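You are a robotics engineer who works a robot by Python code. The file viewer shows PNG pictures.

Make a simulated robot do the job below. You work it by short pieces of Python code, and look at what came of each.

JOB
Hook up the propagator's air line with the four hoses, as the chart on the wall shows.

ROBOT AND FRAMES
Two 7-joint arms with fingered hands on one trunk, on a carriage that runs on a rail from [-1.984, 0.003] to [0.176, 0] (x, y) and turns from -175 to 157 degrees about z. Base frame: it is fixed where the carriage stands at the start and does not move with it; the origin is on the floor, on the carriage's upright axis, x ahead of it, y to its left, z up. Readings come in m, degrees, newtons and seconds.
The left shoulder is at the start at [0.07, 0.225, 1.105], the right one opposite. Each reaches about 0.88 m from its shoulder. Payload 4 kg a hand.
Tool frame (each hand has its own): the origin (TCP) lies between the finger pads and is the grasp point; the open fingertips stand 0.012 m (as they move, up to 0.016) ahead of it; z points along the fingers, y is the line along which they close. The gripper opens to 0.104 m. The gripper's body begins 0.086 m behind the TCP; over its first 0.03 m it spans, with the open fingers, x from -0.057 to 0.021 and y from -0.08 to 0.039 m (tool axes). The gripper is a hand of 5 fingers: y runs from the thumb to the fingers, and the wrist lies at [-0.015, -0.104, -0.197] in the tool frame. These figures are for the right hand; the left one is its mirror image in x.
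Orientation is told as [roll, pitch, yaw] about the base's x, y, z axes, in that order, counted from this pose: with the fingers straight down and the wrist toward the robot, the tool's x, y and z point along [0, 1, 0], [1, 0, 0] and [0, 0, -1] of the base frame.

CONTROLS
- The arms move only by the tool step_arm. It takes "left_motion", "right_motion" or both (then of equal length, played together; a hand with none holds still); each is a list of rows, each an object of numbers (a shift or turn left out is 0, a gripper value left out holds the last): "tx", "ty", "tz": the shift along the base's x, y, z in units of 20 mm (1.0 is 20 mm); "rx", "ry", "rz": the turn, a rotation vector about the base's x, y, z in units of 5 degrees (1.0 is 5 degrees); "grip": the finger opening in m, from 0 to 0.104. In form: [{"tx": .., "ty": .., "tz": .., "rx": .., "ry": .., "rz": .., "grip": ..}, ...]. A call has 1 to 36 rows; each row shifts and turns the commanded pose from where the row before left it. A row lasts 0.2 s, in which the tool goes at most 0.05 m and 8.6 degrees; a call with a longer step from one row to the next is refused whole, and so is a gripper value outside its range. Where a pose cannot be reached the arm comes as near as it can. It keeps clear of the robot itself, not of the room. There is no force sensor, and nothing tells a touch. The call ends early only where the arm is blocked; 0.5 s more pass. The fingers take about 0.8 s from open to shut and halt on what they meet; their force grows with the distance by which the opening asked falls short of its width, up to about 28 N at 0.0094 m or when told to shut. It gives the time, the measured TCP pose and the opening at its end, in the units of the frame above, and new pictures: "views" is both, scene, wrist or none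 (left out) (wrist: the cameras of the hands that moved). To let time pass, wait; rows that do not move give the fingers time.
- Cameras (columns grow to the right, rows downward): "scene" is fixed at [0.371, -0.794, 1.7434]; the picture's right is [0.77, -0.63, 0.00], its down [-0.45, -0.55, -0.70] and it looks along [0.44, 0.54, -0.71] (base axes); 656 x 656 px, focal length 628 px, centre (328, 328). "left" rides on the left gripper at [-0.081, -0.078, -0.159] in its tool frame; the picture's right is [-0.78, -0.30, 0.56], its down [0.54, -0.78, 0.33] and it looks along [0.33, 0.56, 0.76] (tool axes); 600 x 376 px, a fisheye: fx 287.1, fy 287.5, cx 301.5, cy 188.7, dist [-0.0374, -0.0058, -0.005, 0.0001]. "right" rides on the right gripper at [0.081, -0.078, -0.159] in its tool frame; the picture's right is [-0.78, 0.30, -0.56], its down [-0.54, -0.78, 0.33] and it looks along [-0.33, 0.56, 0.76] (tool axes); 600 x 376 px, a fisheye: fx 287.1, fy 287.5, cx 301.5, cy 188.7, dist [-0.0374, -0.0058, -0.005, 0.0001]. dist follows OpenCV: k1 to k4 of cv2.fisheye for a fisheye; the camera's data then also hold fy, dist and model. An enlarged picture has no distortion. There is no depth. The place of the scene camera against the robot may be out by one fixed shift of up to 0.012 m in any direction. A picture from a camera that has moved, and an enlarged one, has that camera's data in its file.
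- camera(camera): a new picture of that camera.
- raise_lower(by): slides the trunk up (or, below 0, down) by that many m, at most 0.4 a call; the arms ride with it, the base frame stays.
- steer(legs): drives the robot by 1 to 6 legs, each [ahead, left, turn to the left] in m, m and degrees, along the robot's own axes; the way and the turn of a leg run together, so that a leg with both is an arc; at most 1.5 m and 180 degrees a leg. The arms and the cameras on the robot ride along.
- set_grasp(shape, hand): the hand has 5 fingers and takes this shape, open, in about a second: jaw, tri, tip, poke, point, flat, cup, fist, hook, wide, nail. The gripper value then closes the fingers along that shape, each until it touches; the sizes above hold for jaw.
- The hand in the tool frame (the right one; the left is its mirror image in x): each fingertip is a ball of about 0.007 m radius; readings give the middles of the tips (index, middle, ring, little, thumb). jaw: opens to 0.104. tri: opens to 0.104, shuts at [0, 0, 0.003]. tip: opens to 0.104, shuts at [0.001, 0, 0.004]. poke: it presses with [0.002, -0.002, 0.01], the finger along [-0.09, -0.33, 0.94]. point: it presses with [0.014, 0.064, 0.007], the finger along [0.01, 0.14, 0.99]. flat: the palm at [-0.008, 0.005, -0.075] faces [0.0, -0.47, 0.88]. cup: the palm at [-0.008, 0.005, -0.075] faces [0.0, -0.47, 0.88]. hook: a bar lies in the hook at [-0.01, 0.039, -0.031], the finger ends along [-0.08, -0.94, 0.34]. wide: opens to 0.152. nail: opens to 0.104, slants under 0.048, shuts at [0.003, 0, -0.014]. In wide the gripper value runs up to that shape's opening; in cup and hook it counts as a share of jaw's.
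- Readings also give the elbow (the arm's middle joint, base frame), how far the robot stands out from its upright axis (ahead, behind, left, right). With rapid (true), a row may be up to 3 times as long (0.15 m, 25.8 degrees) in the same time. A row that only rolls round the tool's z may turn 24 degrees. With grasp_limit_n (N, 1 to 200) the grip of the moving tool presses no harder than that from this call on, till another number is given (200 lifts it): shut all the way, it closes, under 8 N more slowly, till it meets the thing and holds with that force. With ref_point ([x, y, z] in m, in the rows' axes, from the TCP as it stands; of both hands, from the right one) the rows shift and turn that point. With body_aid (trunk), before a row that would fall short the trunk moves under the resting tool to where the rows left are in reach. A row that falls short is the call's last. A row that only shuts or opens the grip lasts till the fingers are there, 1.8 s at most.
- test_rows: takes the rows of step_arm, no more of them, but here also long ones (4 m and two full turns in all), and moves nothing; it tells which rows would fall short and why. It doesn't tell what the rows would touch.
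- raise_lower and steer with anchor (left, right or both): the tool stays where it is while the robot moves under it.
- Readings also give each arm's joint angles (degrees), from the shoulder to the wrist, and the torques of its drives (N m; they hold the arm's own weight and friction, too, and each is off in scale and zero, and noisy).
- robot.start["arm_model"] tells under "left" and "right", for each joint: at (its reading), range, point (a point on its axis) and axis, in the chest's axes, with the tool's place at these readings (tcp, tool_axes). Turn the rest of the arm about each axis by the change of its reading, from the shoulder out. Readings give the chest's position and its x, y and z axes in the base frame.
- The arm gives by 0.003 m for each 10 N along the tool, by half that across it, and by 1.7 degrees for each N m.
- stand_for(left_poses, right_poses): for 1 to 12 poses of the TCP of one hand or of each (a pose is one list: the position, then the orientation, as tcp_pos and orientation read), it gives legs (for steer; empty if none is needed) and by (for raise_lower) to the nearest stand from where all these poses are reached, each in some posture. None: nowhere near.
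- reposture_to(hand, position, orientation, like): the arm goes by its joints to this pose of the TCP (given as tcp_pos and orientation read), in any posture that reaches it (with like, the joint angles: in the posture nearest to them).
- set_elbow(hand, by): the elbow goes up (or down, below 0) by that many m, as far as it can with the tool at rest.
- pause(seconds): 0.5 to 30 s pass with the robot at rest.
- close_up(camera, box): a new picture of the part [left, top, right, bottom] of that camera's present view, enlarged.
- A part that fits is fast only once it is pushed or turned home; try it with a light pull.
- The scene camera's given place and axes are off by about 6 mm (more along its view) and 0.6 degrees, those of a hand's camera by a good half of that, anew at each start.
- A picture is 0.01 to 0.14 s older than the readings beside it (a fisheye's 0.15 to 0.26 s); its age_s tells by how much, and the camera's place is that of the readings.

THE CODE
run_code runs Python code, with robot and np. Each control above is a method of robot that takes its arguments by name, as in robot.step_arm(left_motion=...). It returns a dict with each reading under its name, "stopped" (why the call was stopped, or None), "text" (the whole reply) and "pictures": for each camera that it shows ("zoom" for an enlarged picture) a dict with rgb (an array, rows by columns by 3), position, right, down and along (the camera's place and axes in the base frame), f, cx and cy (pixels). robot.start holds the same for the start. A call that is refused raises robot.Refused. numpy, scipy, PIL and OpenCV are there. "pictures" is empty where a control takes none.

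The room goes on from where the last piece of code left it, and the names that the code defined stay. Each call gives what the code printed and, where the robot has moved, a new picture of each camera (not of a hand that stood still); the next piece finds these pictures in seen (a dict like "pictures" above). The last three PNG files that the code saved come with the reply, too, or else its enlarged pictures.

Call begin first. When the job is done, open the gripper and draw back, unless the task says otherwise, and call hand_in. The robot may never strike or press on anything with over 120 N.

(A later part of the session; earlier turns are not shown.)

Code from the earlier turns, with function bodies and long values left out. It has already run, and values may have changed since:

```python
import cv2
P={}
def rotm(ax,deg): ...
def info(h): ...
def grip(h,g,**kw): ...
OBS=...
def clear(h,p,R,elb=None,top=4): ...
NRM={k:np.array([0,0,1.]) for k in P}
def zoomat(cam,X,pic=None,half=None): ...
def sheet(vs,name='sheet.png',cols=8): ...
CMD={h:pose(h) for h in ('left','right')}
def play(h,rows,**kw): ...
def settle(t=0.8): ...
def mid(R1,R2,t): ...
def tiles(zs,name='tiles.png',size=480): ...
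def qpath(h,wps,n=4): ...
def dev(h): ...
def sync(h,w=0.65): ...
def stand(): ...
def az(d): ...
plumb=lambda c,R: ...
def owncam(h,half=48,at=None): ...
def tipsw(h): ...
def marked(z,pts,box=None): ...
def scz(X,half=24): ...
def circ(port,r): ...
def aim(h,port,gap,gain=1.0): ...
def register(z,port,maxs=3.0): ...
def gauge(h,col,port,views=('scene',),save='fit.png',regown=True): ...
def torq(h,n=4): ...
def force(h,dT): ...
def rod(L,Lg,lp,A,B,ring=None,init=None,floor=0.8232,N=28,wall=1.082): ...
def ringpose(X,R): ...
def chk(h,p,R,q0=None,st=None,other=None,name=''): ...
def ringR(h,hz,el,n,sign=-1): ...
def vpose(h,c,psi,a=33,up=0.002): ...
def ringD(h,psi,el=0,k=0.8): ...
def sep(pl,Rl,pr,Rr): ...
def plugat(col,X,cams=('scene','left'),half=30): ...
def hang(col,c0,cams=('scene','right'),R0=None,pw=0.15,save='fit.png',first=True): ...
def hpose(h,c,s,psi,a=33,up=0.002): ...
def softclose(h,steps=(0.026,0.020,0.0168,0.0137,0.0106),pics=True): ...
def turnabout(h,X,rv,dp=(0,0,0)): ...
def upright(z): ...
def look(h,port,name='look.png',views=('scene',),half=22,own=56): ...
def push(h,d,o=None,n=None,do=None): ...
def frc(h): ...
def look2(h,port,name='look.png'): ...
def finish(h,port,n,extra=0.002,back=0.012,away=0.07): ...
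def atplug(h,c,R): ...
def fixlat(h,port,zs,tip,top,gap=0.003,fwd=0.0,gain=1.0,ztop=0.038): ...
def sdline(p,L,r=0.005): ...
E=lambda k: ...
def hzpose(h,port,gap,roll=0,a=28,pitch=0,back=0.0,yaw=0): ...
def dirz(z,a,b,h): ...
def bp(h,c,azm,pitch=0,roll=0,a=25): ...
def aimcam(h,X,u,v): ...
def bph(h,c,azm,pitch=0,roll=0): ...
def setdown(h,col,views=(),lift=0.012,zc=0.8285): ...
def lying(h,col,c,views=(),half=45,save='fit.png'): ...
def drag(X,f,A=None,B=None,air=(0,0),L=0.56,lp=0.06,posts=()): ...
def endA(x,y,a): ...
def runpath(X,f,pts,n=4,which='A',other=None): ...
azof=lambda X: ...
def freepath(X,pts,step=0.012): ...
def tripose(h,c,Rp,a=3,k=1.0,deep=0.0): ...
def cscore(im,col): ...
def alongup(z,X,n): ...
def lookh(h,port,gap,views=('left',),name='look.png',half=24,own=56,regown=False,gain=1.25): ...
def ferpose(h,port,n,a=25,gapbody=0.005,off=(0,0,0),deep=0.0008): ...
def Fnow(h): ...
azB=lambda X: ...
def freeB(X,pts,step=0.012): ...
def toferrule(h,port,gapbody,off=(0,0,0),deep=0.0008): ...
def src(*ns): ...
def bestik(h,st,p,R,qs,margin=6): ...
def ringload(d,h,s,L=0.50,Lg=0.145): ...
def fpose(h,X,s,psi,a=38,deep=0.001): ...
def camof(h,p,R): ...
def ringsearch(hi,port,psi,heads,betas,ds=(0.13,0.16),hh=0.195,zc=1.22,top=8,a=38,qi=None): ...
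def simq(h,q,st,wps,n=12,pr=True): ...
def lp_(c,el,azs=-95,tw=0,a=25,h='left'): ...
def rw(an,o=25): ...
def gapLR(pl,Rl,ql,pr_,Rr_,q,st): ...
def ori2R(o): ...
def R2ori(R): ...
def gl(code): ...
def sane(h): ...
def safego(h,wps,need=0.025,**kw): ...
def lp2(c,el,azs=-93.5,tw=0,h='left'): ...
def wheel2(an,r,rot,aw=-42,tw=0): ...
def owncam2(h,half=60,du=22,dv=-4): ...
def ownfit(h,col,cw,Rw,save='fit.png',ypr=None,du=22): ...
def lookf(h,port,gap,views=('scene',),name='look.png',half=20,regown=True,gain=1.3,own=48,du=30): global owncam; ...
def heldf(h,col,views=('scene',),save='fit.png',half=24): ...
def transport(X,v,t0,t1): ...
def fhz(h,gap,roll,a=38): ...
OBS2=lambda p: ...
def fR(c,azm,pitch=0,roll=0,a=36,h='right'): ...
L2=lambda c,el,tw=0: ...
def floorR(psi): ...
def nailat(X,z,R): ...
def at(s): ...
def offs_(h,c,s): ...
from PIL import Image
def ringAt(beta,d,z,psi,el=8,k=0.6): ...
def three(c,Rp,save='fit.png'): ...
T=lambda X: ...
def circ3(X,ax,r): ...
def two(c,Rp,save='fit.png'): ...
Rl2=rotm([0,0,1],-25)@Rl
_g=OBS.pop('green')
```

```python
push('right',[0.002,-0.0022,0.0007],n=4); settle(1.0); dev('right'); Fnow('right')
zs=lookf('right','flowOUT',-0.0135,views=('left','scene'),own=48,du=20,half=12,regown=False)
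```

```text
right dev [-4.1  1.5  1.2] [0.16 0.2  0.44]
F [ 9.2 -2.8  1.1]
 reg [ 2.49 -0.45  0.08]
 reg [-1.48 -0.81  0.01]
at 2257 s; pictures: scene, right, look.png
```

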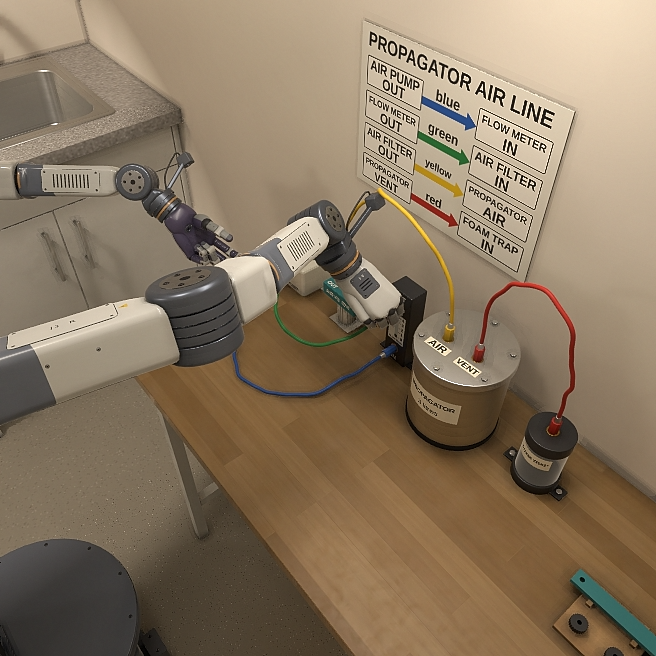

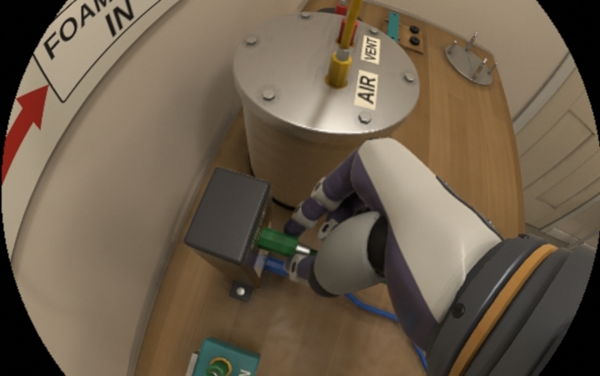

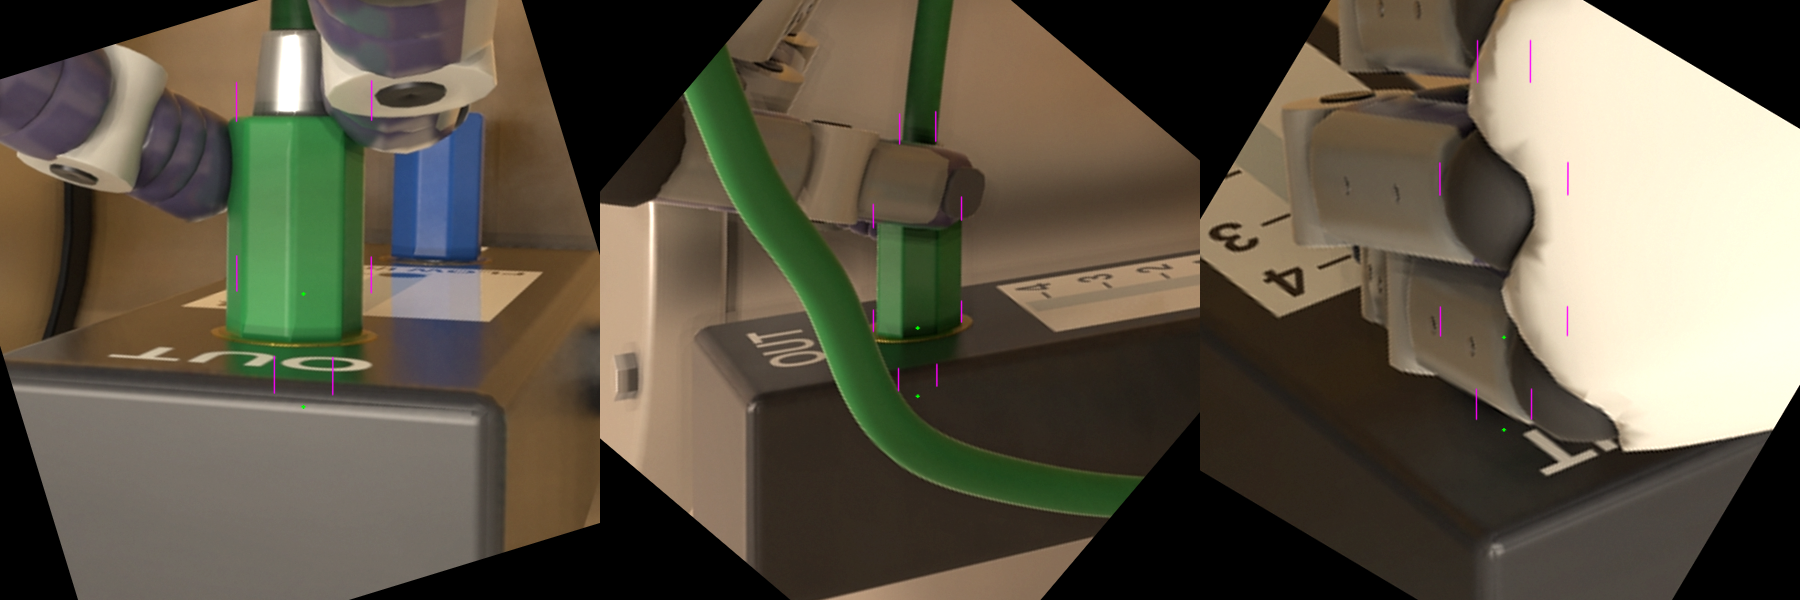

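```python
push('right',[-0.011,0.0035,-0.0012]); settle(1.0); dev('right'); Fnow('right')
za=lookf('right','flowOUT',-0.0135,views=('left',),own=48,du=20,half=12,regown=False,name='a.png')
push('right',[-0.007,0.0,0]); settle(1.0); dev('right'); Fnow('right')
zb=lookf('right','flowOUT',-0.0135,views=('left',),own=48,du=20,half=12,regown=False,name='b.png')
```

```text
right dev [-1.4 -1.5 -0.5] [0.21 0.02 0.2 ]
F [1.  0.2 1.2]
 reg [ 1.22 -1.82  0.08]
right dev [-0.2 -0.9 -0. ] [ 0.16 -0.08  0.13]
F [-1.8 -0.8  0.1]
 reg [ 1.31 -1.82  0.09]
at 2263 s; pictures: scene, right, a.png, b.png
```

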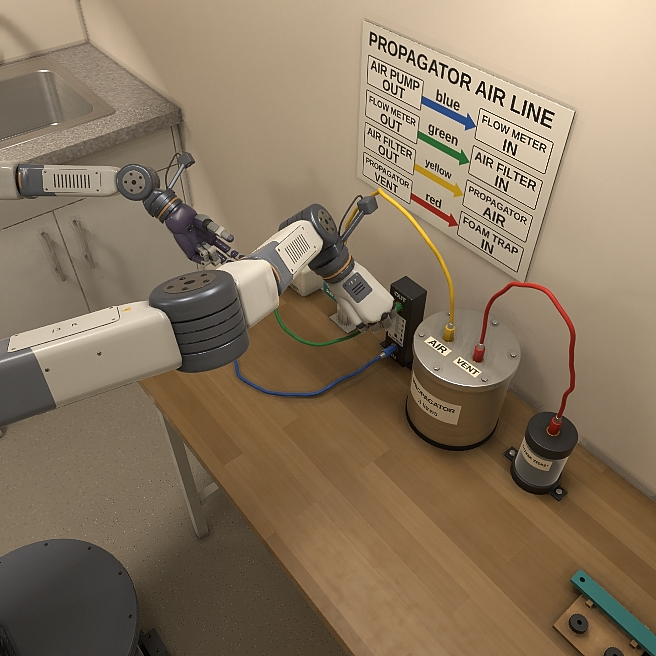

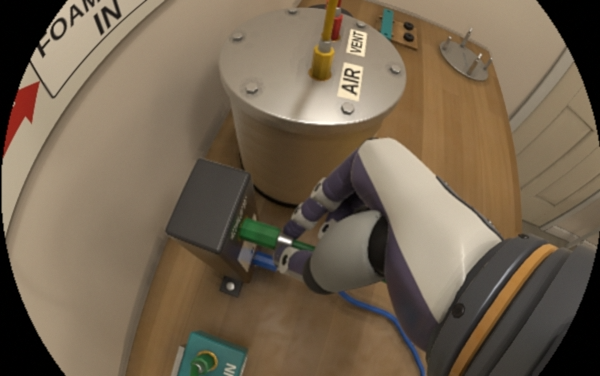

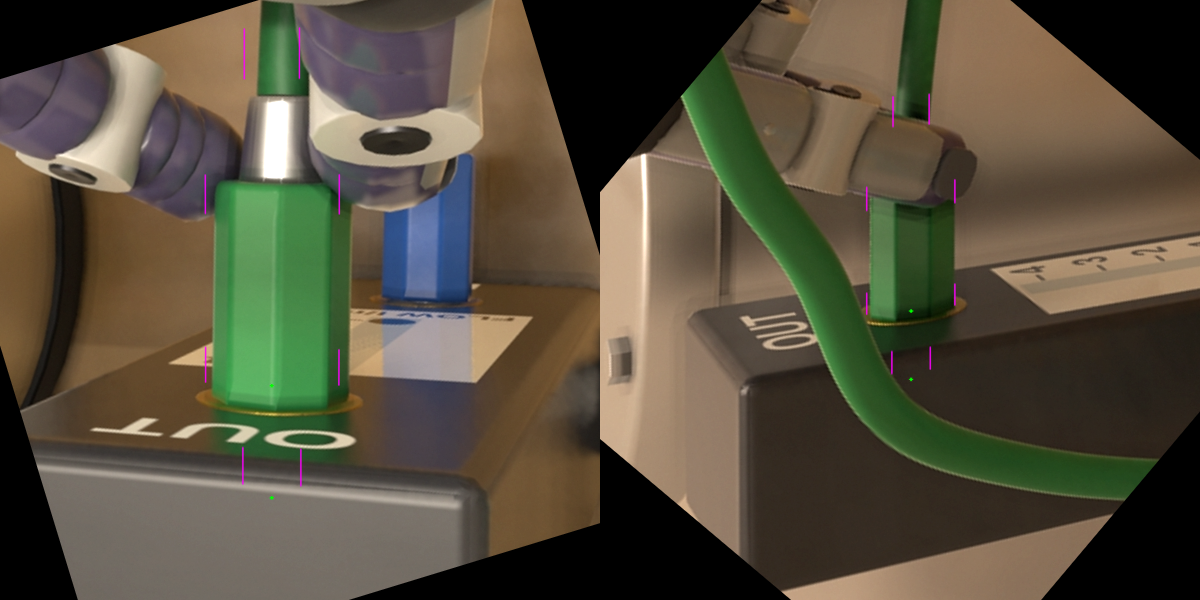

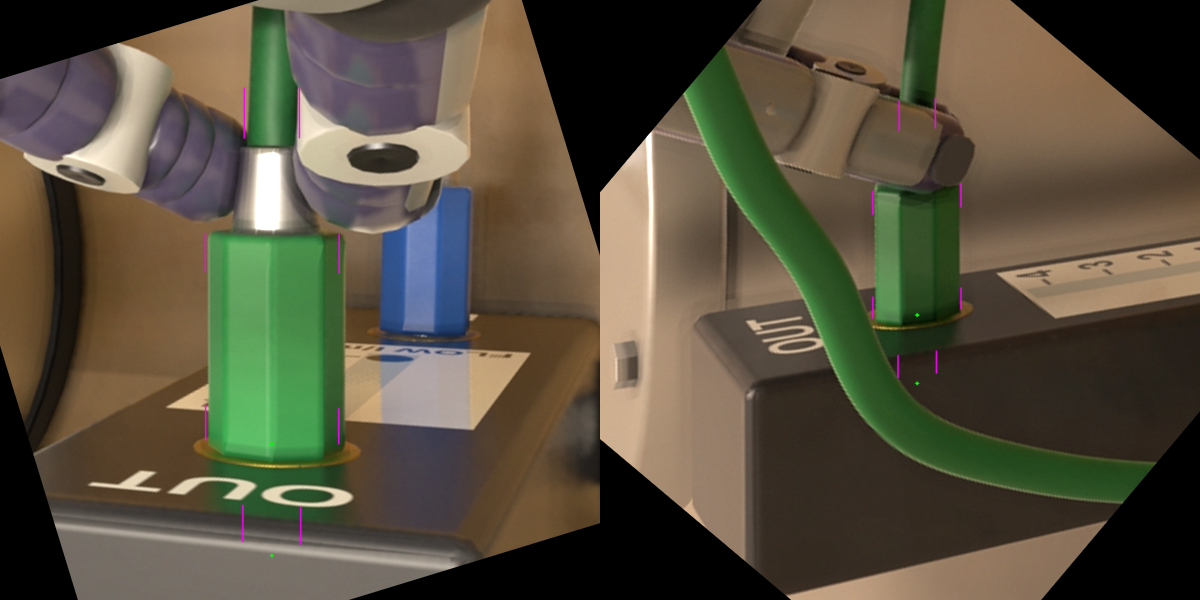

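```python
push('right',[-0.004,0.0,0]); settle(1.0); dev('right'); Fnow('right')
zb=lookf('right','flowOUT',-0.0135,views=('left','scene'),own=48,du=26,half=12,regown=False,name='b.png')
```

```text
right dev [-0.1 -1.3  1.1] [ 0.17 -0.01  0.13]
F [-1.5  0.1  0.8]
 reg [ 1.22 -1.82  0.08]
 reg [0.15 0.21 0.12]
at 2265 s; pictures: scene, right, b.png
```

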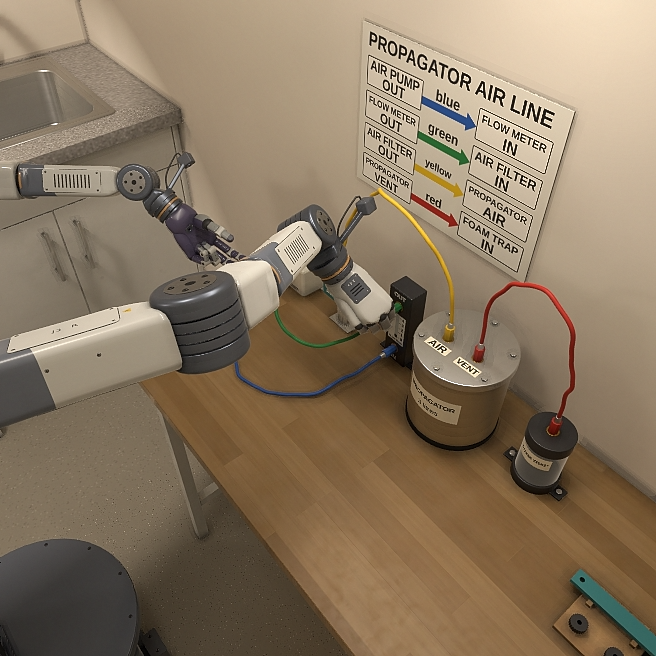

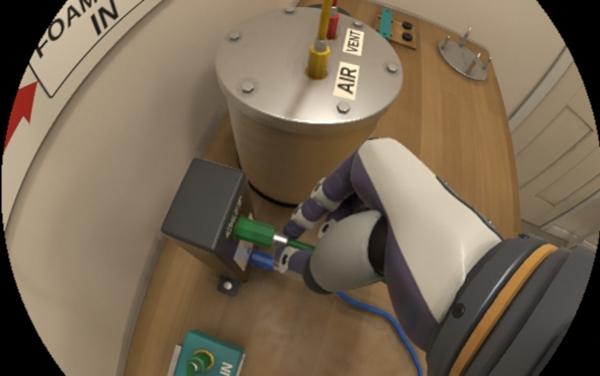

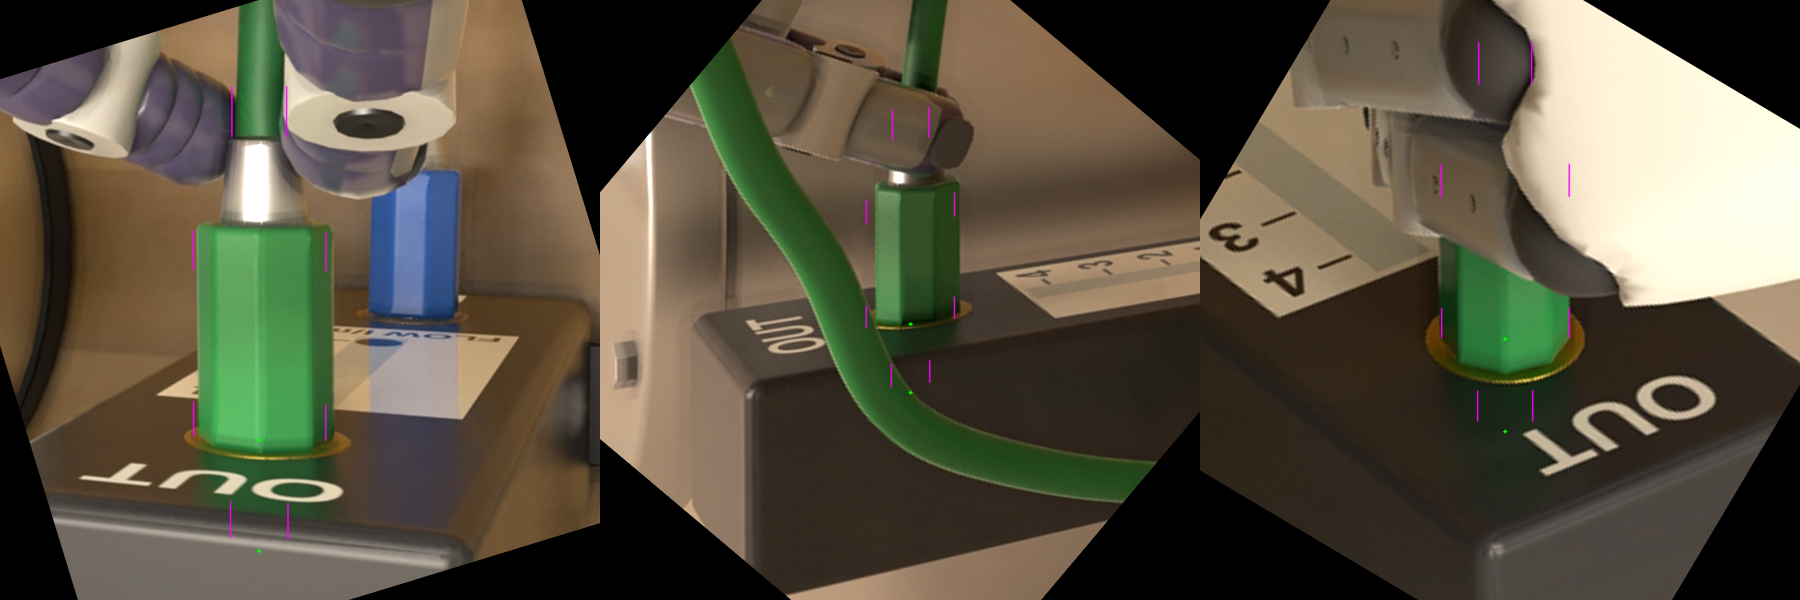

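```python
play('right',[{'grip':0.008},{},{'grip':0.016},{},{'grip':0.024},{}]); settle(0.6); sync('right',1.0)
p,R=CMD['right']
w=[(p+[-0.025,0,0.03],R),(p+[-0.07,-0.01,0.10],R),(p+[-0.14,-0.04,0.18],R)]
qpath('right',w)
assert safego('right',w,vs=0.008,need=0.005)
settle(2); info('right')
```

```text
right sync [-1.4 -1.  -0.4] [0.15 0.02 0.19]
  q [  95.   27. -108.   67. -118.   82.  -30.] e 0.0000
  q [ 104.   34. -108.   82. -114.   89.  -27.] e 0.0000
  q [ 117.   45. -110.   98. -108.   97.  -27.] e 0.0000
path ((0.006, 'cam', 'yellow'), 0.205, 0.0) reach
right [0.8052, -0.2863, 1.1502] [28.3, 9.2, -91.4] open 0.024 q [118.7, 44.4, -112.1, 98.5, -106.9, 95.3, -26.7] elb [0.4852, -0.4434, 1.3463] chest [0.1765, -0.0005, 1.2281] 1.2
at 2276 s; pictures: scene, right
```

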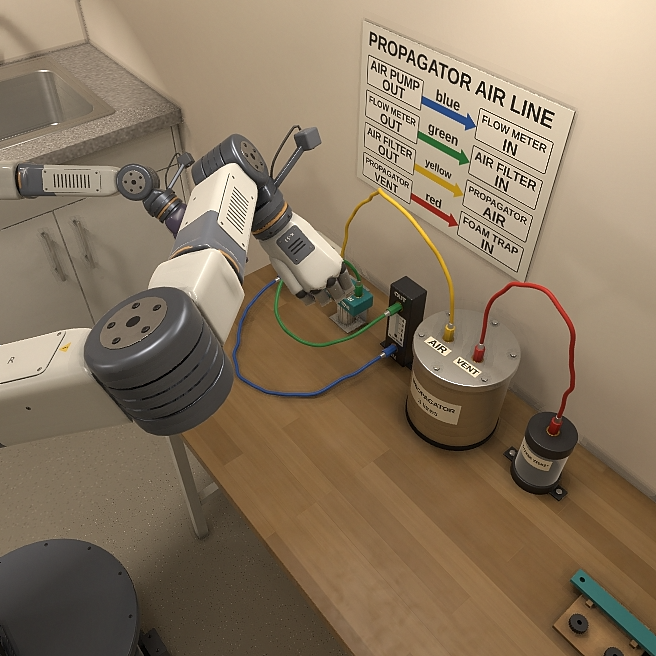

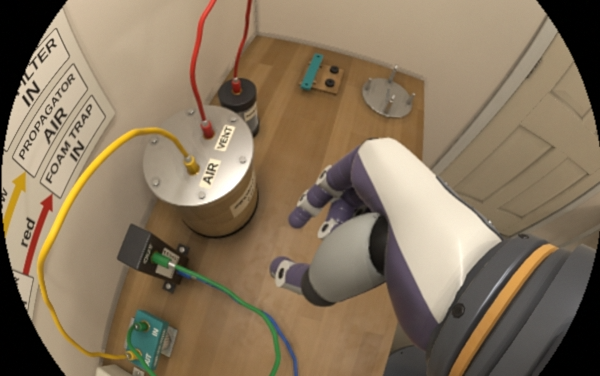

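```python
zs=[]
for k in ('pumpOUT','flowIN','flowOUT','filtIN','filtOUT','AIR'):
    z=zoomat('left',P[k]+NRM[k]*0.012,half=(30 if k=='pumpOUT' else 18))
    if z is not None:
        z=upright(z); z['rgb']=cv2.convertScaleAbs(z['rgb'],alpha=1.4); zs.append(z)
tiles(zs,name='left_chk.png',size=500)
zs=[]
for k in ('flowOUT','AIR','VENT','foam'):
    z=zoomat('right',P[k]+NRM[k]*0.012,half=18)
    if z is not None: zs.append(upright(z))
tiles(zs,name='right_chk.png',size=450)
```

```text
at 2276 s; pictures: left_chk.png, right_chk.png
```

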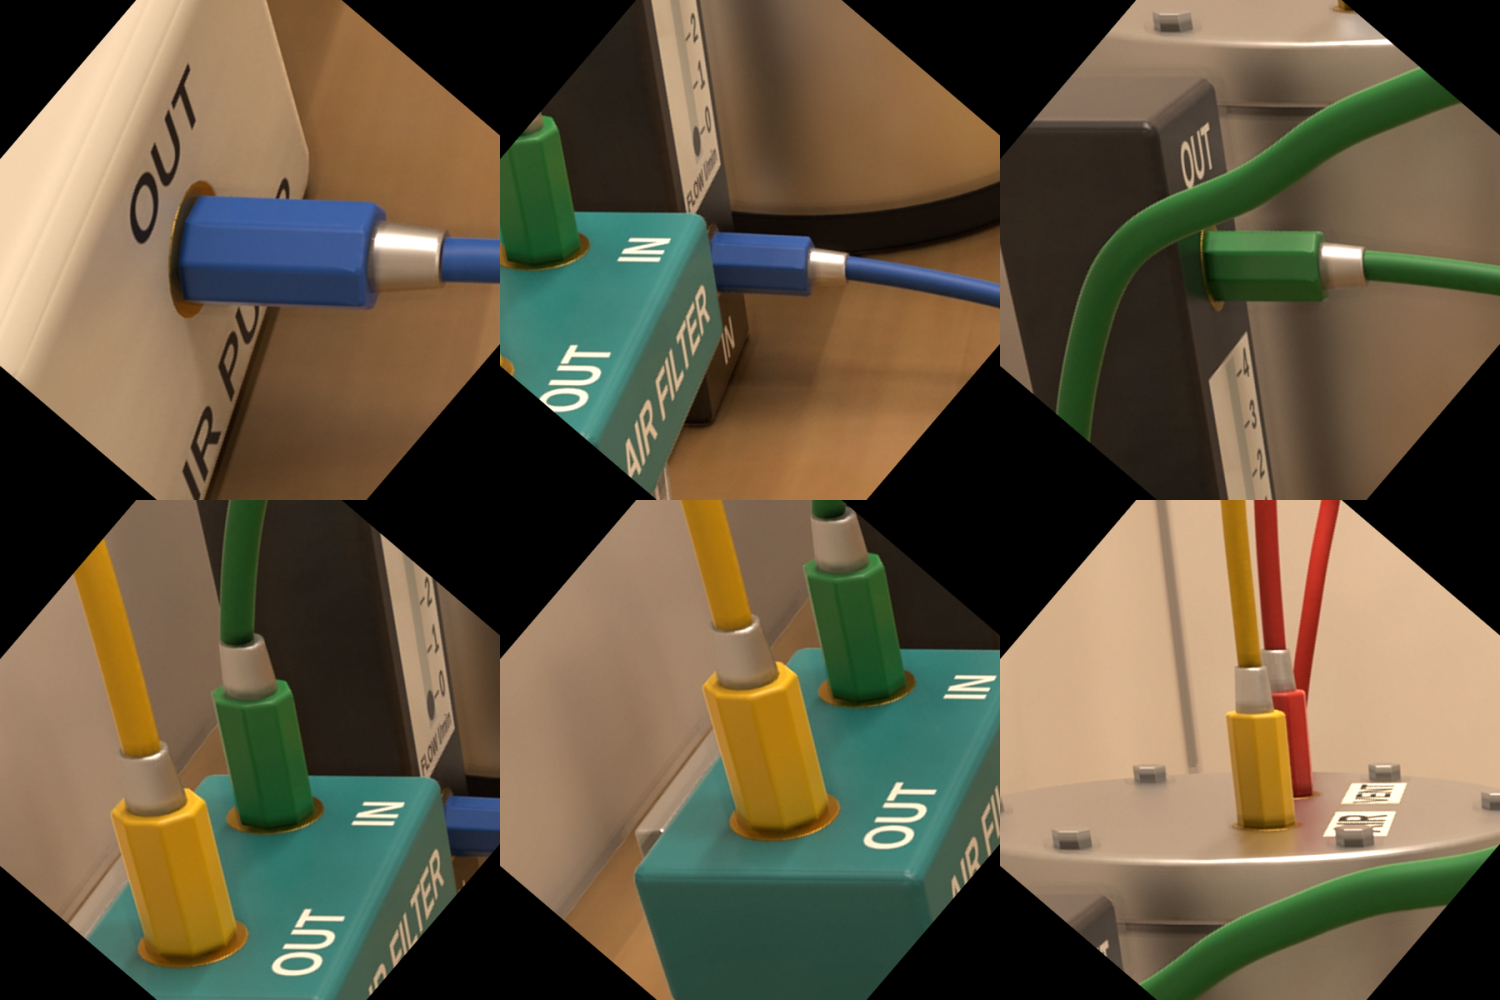

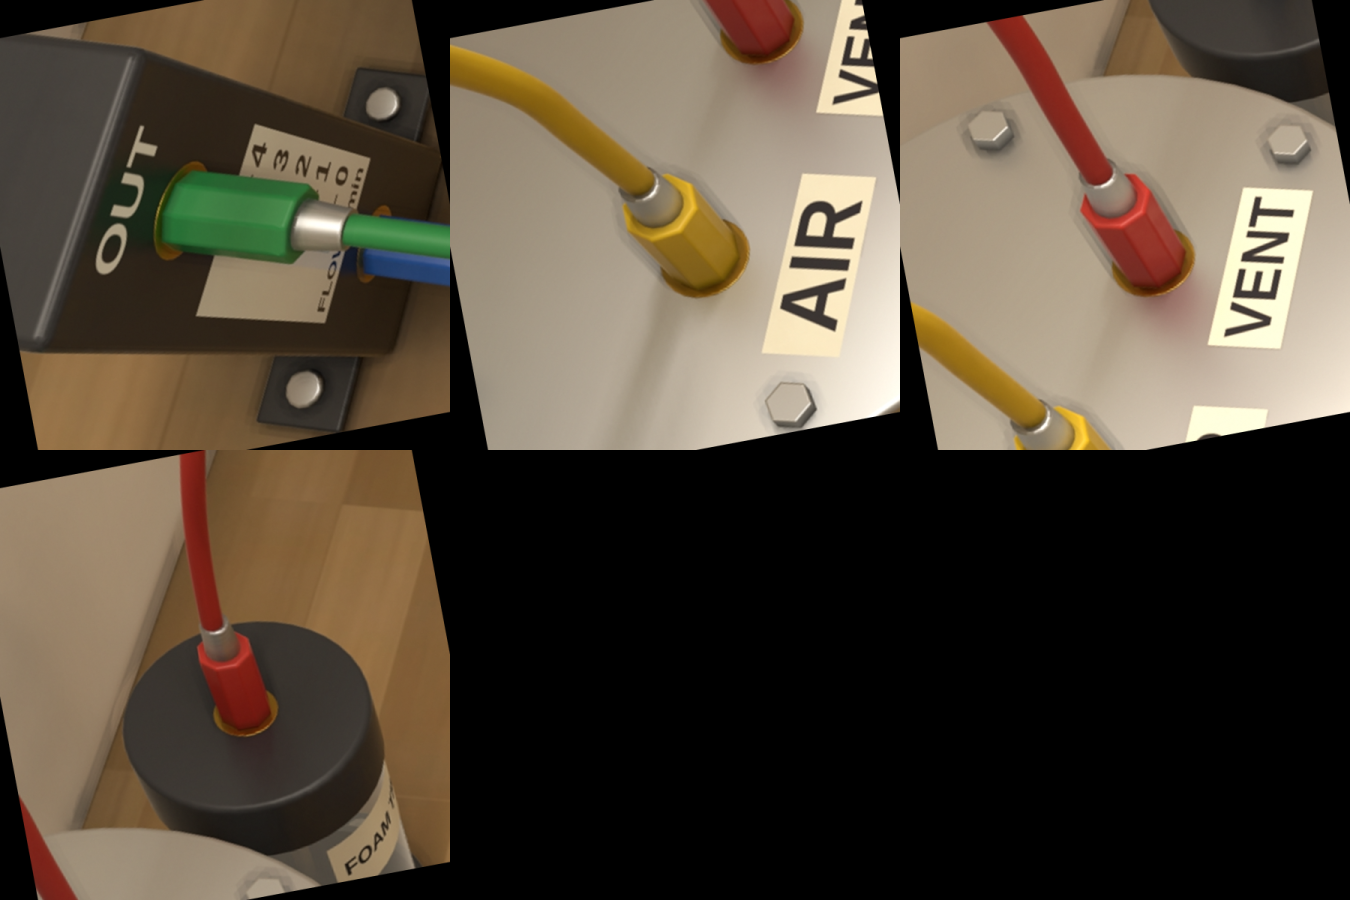

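```python
OBS['green']=_g
pl,Rl=CMD['left']
wl=[(pl+[-0.03,0.06,0.05],Rl),(np.array([0.68,0.22,1.12]),mid(Rl,Rl2,0.6))]
qpath('left',wl); assert safego('left',wl,vs=0.02)
settle(0.5)
p,R=CMD['right']; R2=rotm([0,0,1],10)@rotm([0,1,0],-15)@R
wr=[(np.array([0.68,-0.30,1.16]),R2)]
qpath('right',wr); assert safego('right',wr,vs=0.02)
settle(0.5)
grip('left',0.10); grip('right',0.10); settle(1); info('left'); info('right')
print(clear('left',*CMD['left']),clear('right',*CMD['right']))
```

```text
q [ 57.  47. -59.  91. 100. -49. 120.] e 0.0000
  q [ 77.  69. -62. 128.  69. -76. 105.] e 0.0000
path ((0.115, 'pip1', 'pump'), 0.32, 0.0) reach
  q [ 119.   70. -104.  136. -122.   97.  -20.] e 0.0001
path ((0.154, 'tcp', 'yellow'), 0.32, 0.0001) reach
left [0.6807, 0.2212, 1.1229] [-35.6, 13.2, 32.5] open 0.097 q [81.3, 69.9, -67.5, 127.7, 69.7, -73.3, 105.8] elb [0.3679, 0.5408, 1.218] chest [0.1755, -0.0003, 1.2299] 1.2
right [0.68, -0.299, 1.1607] [43.4, 9.1, -79.1] open 0.0941 q [124.7, 69.2, -110.6, 136.6, -120.8, 95.7, -18.7] elb [0.3752, -0.5311, 1.303] chest [0.1755, -0.0003, 1.2299] 1.2
[(0.32, 'pip4', 'table'), (0.323, 'thb2', 'table'), (0.329, 'pip1', 'table'), (0.352, 'kn4', 'table')] [(0.233, 'thb2', 'green'), (0.26, 'pip4', 'green'), (0.263, 'pip1', 'green'), (0.266, 'thb', 'green')]
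at 2292 s; pictures: scene, right, left
```

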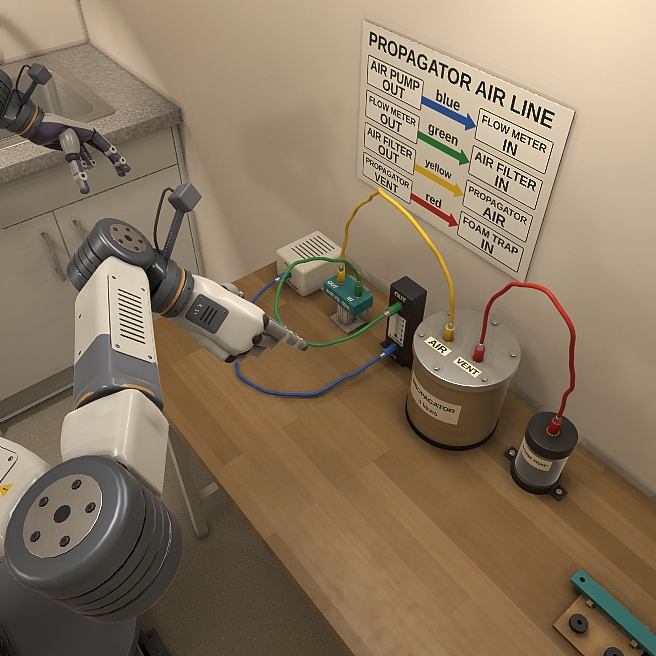

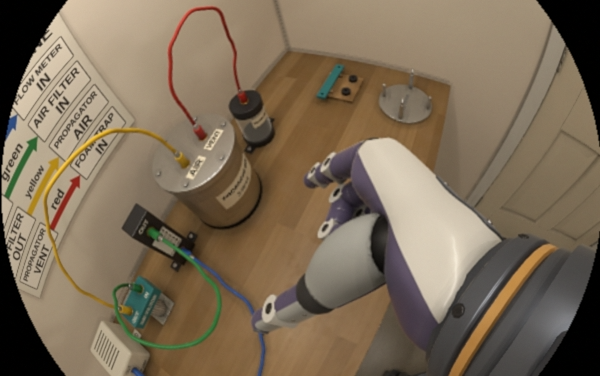

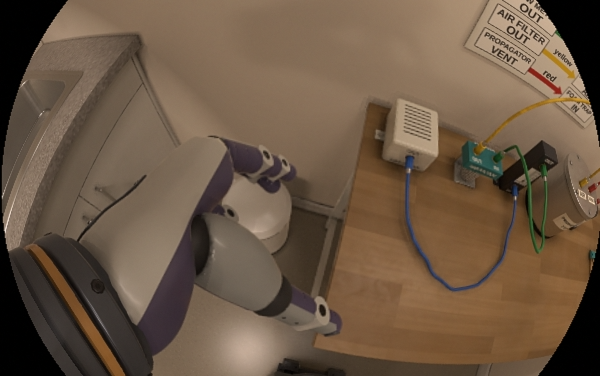

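```python
settle(15)
zs=[scz(P[k]+NRM[k]*0.012,16) for k in ('pumpOUT','flowIN','flowOUT','filtIN','filtOUT','AIR','VENT','foam')]
sheet([cv2.resize(z['rgb'],(380,380),interpolation=cv2.INTER_AREA) for z in zs],'final_plugs.png',cols=4)
now=robot.camera(camera='scene')['pictures']['scene']['rgb']; st0=robot.start['pictures']['scene']['rgb']
Image.fromarray(np.hstack([st0,now])).save('before_after.png')
z=zoomat('left',P['flowIN']+NRM['flowIN']*0.01,half=14); z2=zoomat('left',P['pumpOUT']+NRM['pumpOUT']*0.01,half=16)
tiles([upright(z),upright(z2),scz([1.07,-0.27,1.2],115)],name='more.png',size=520)
```

```text
at 2307 s; pictures: scene, final_plugs.png, before_after.png, more.png
```

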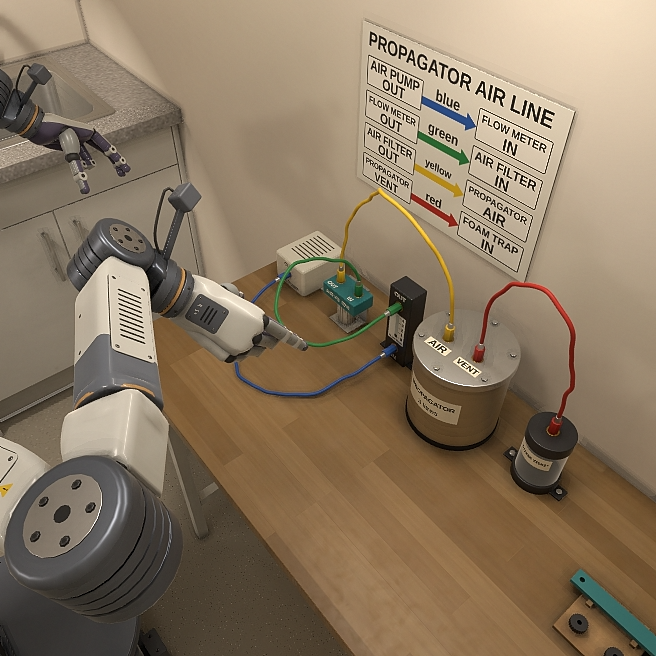

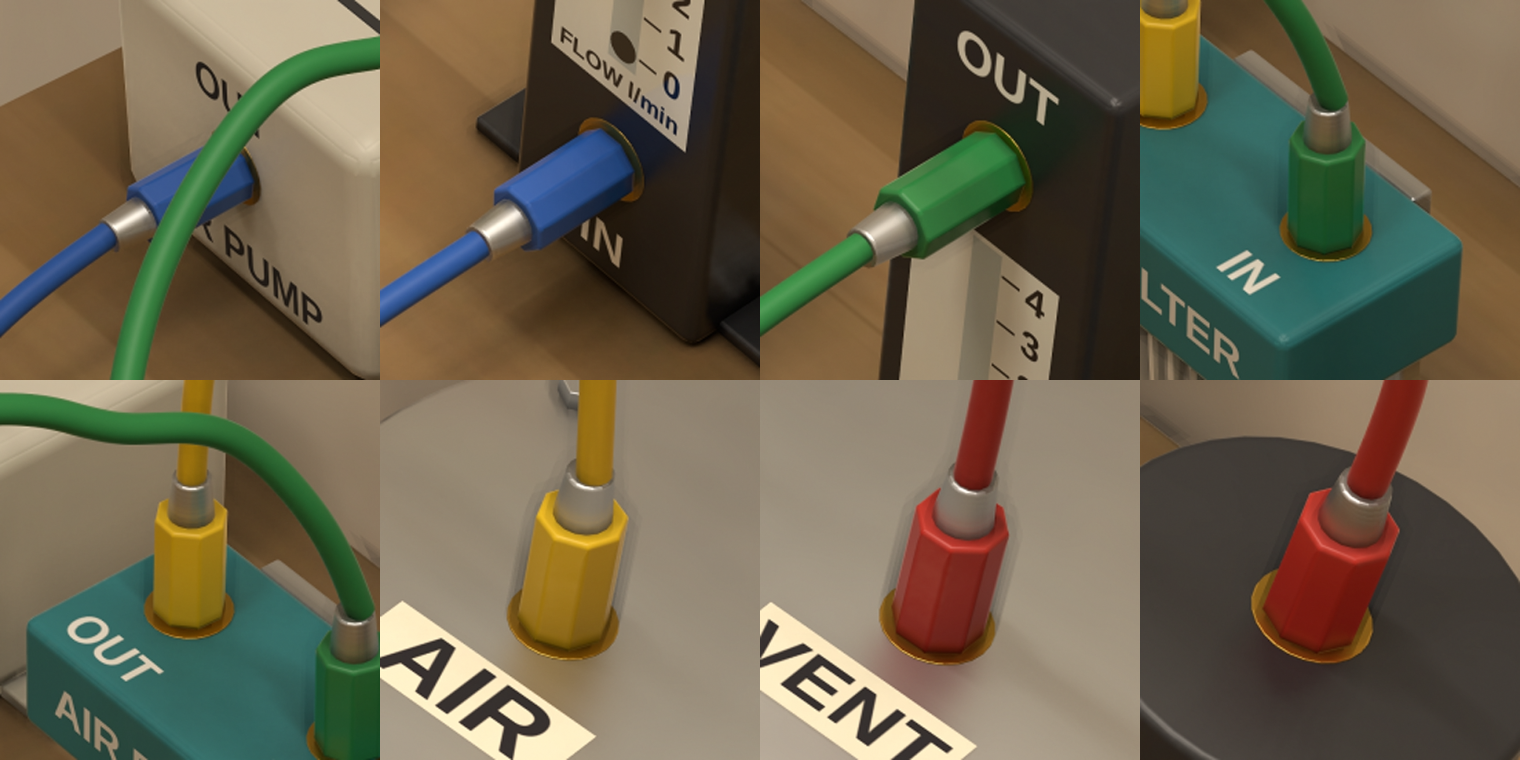

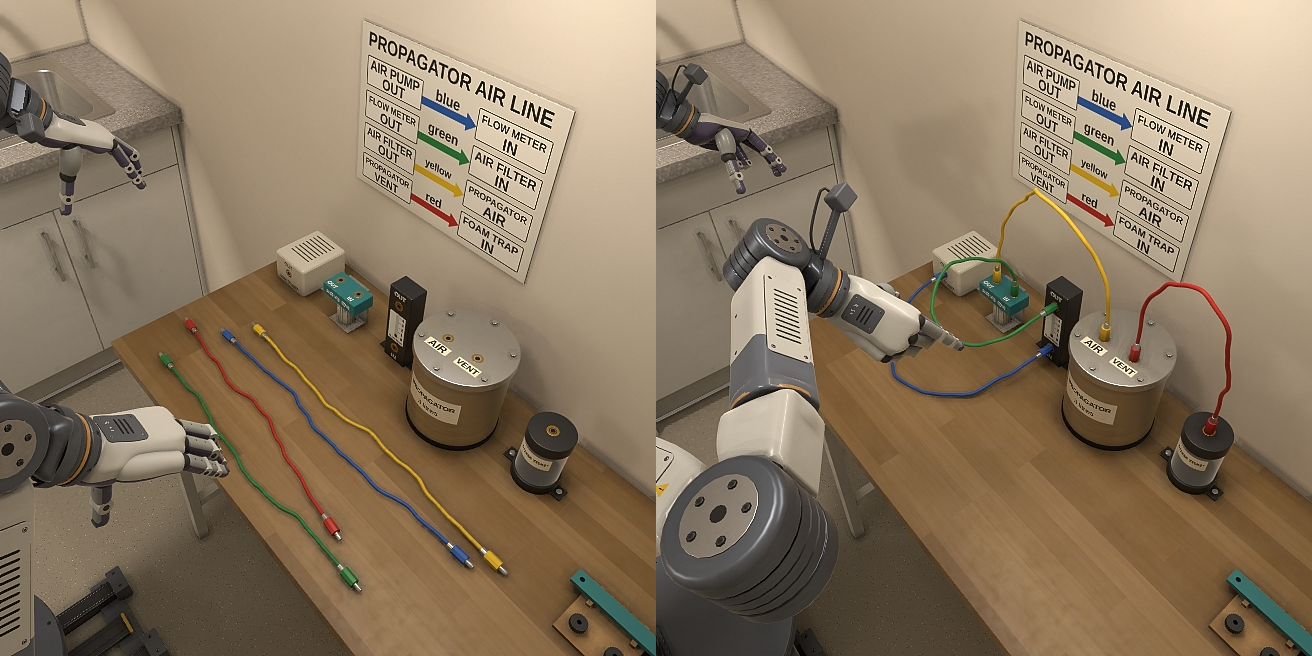

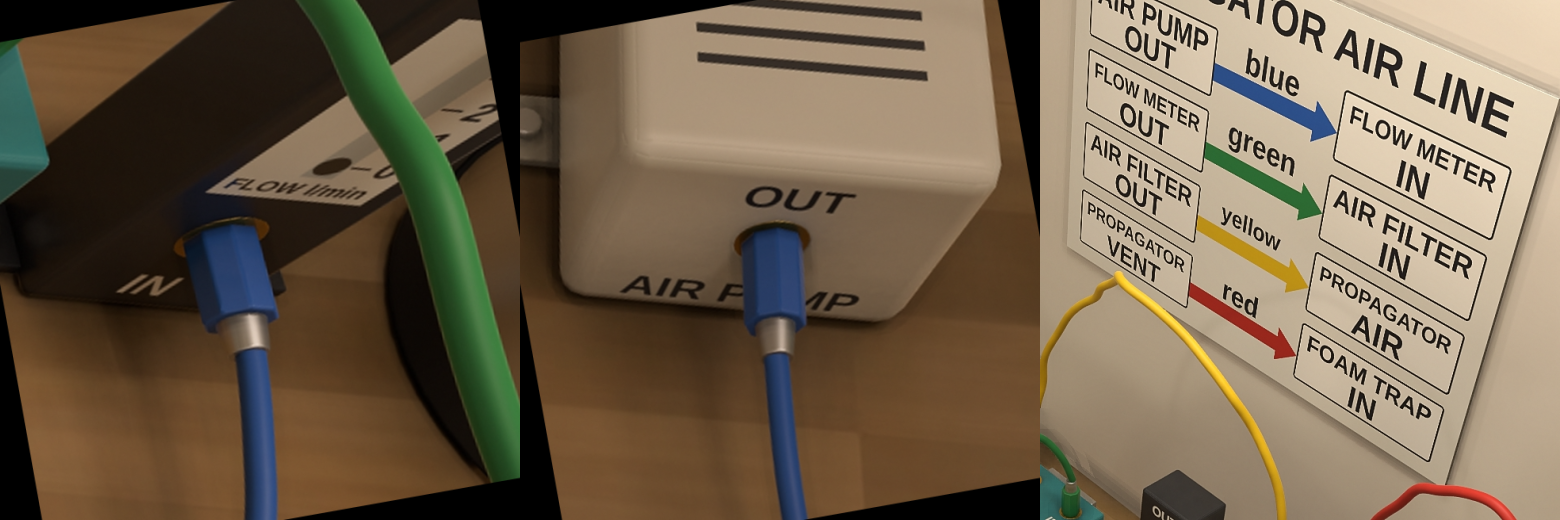

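Request:
hand_in()

```text
Handed in.
```

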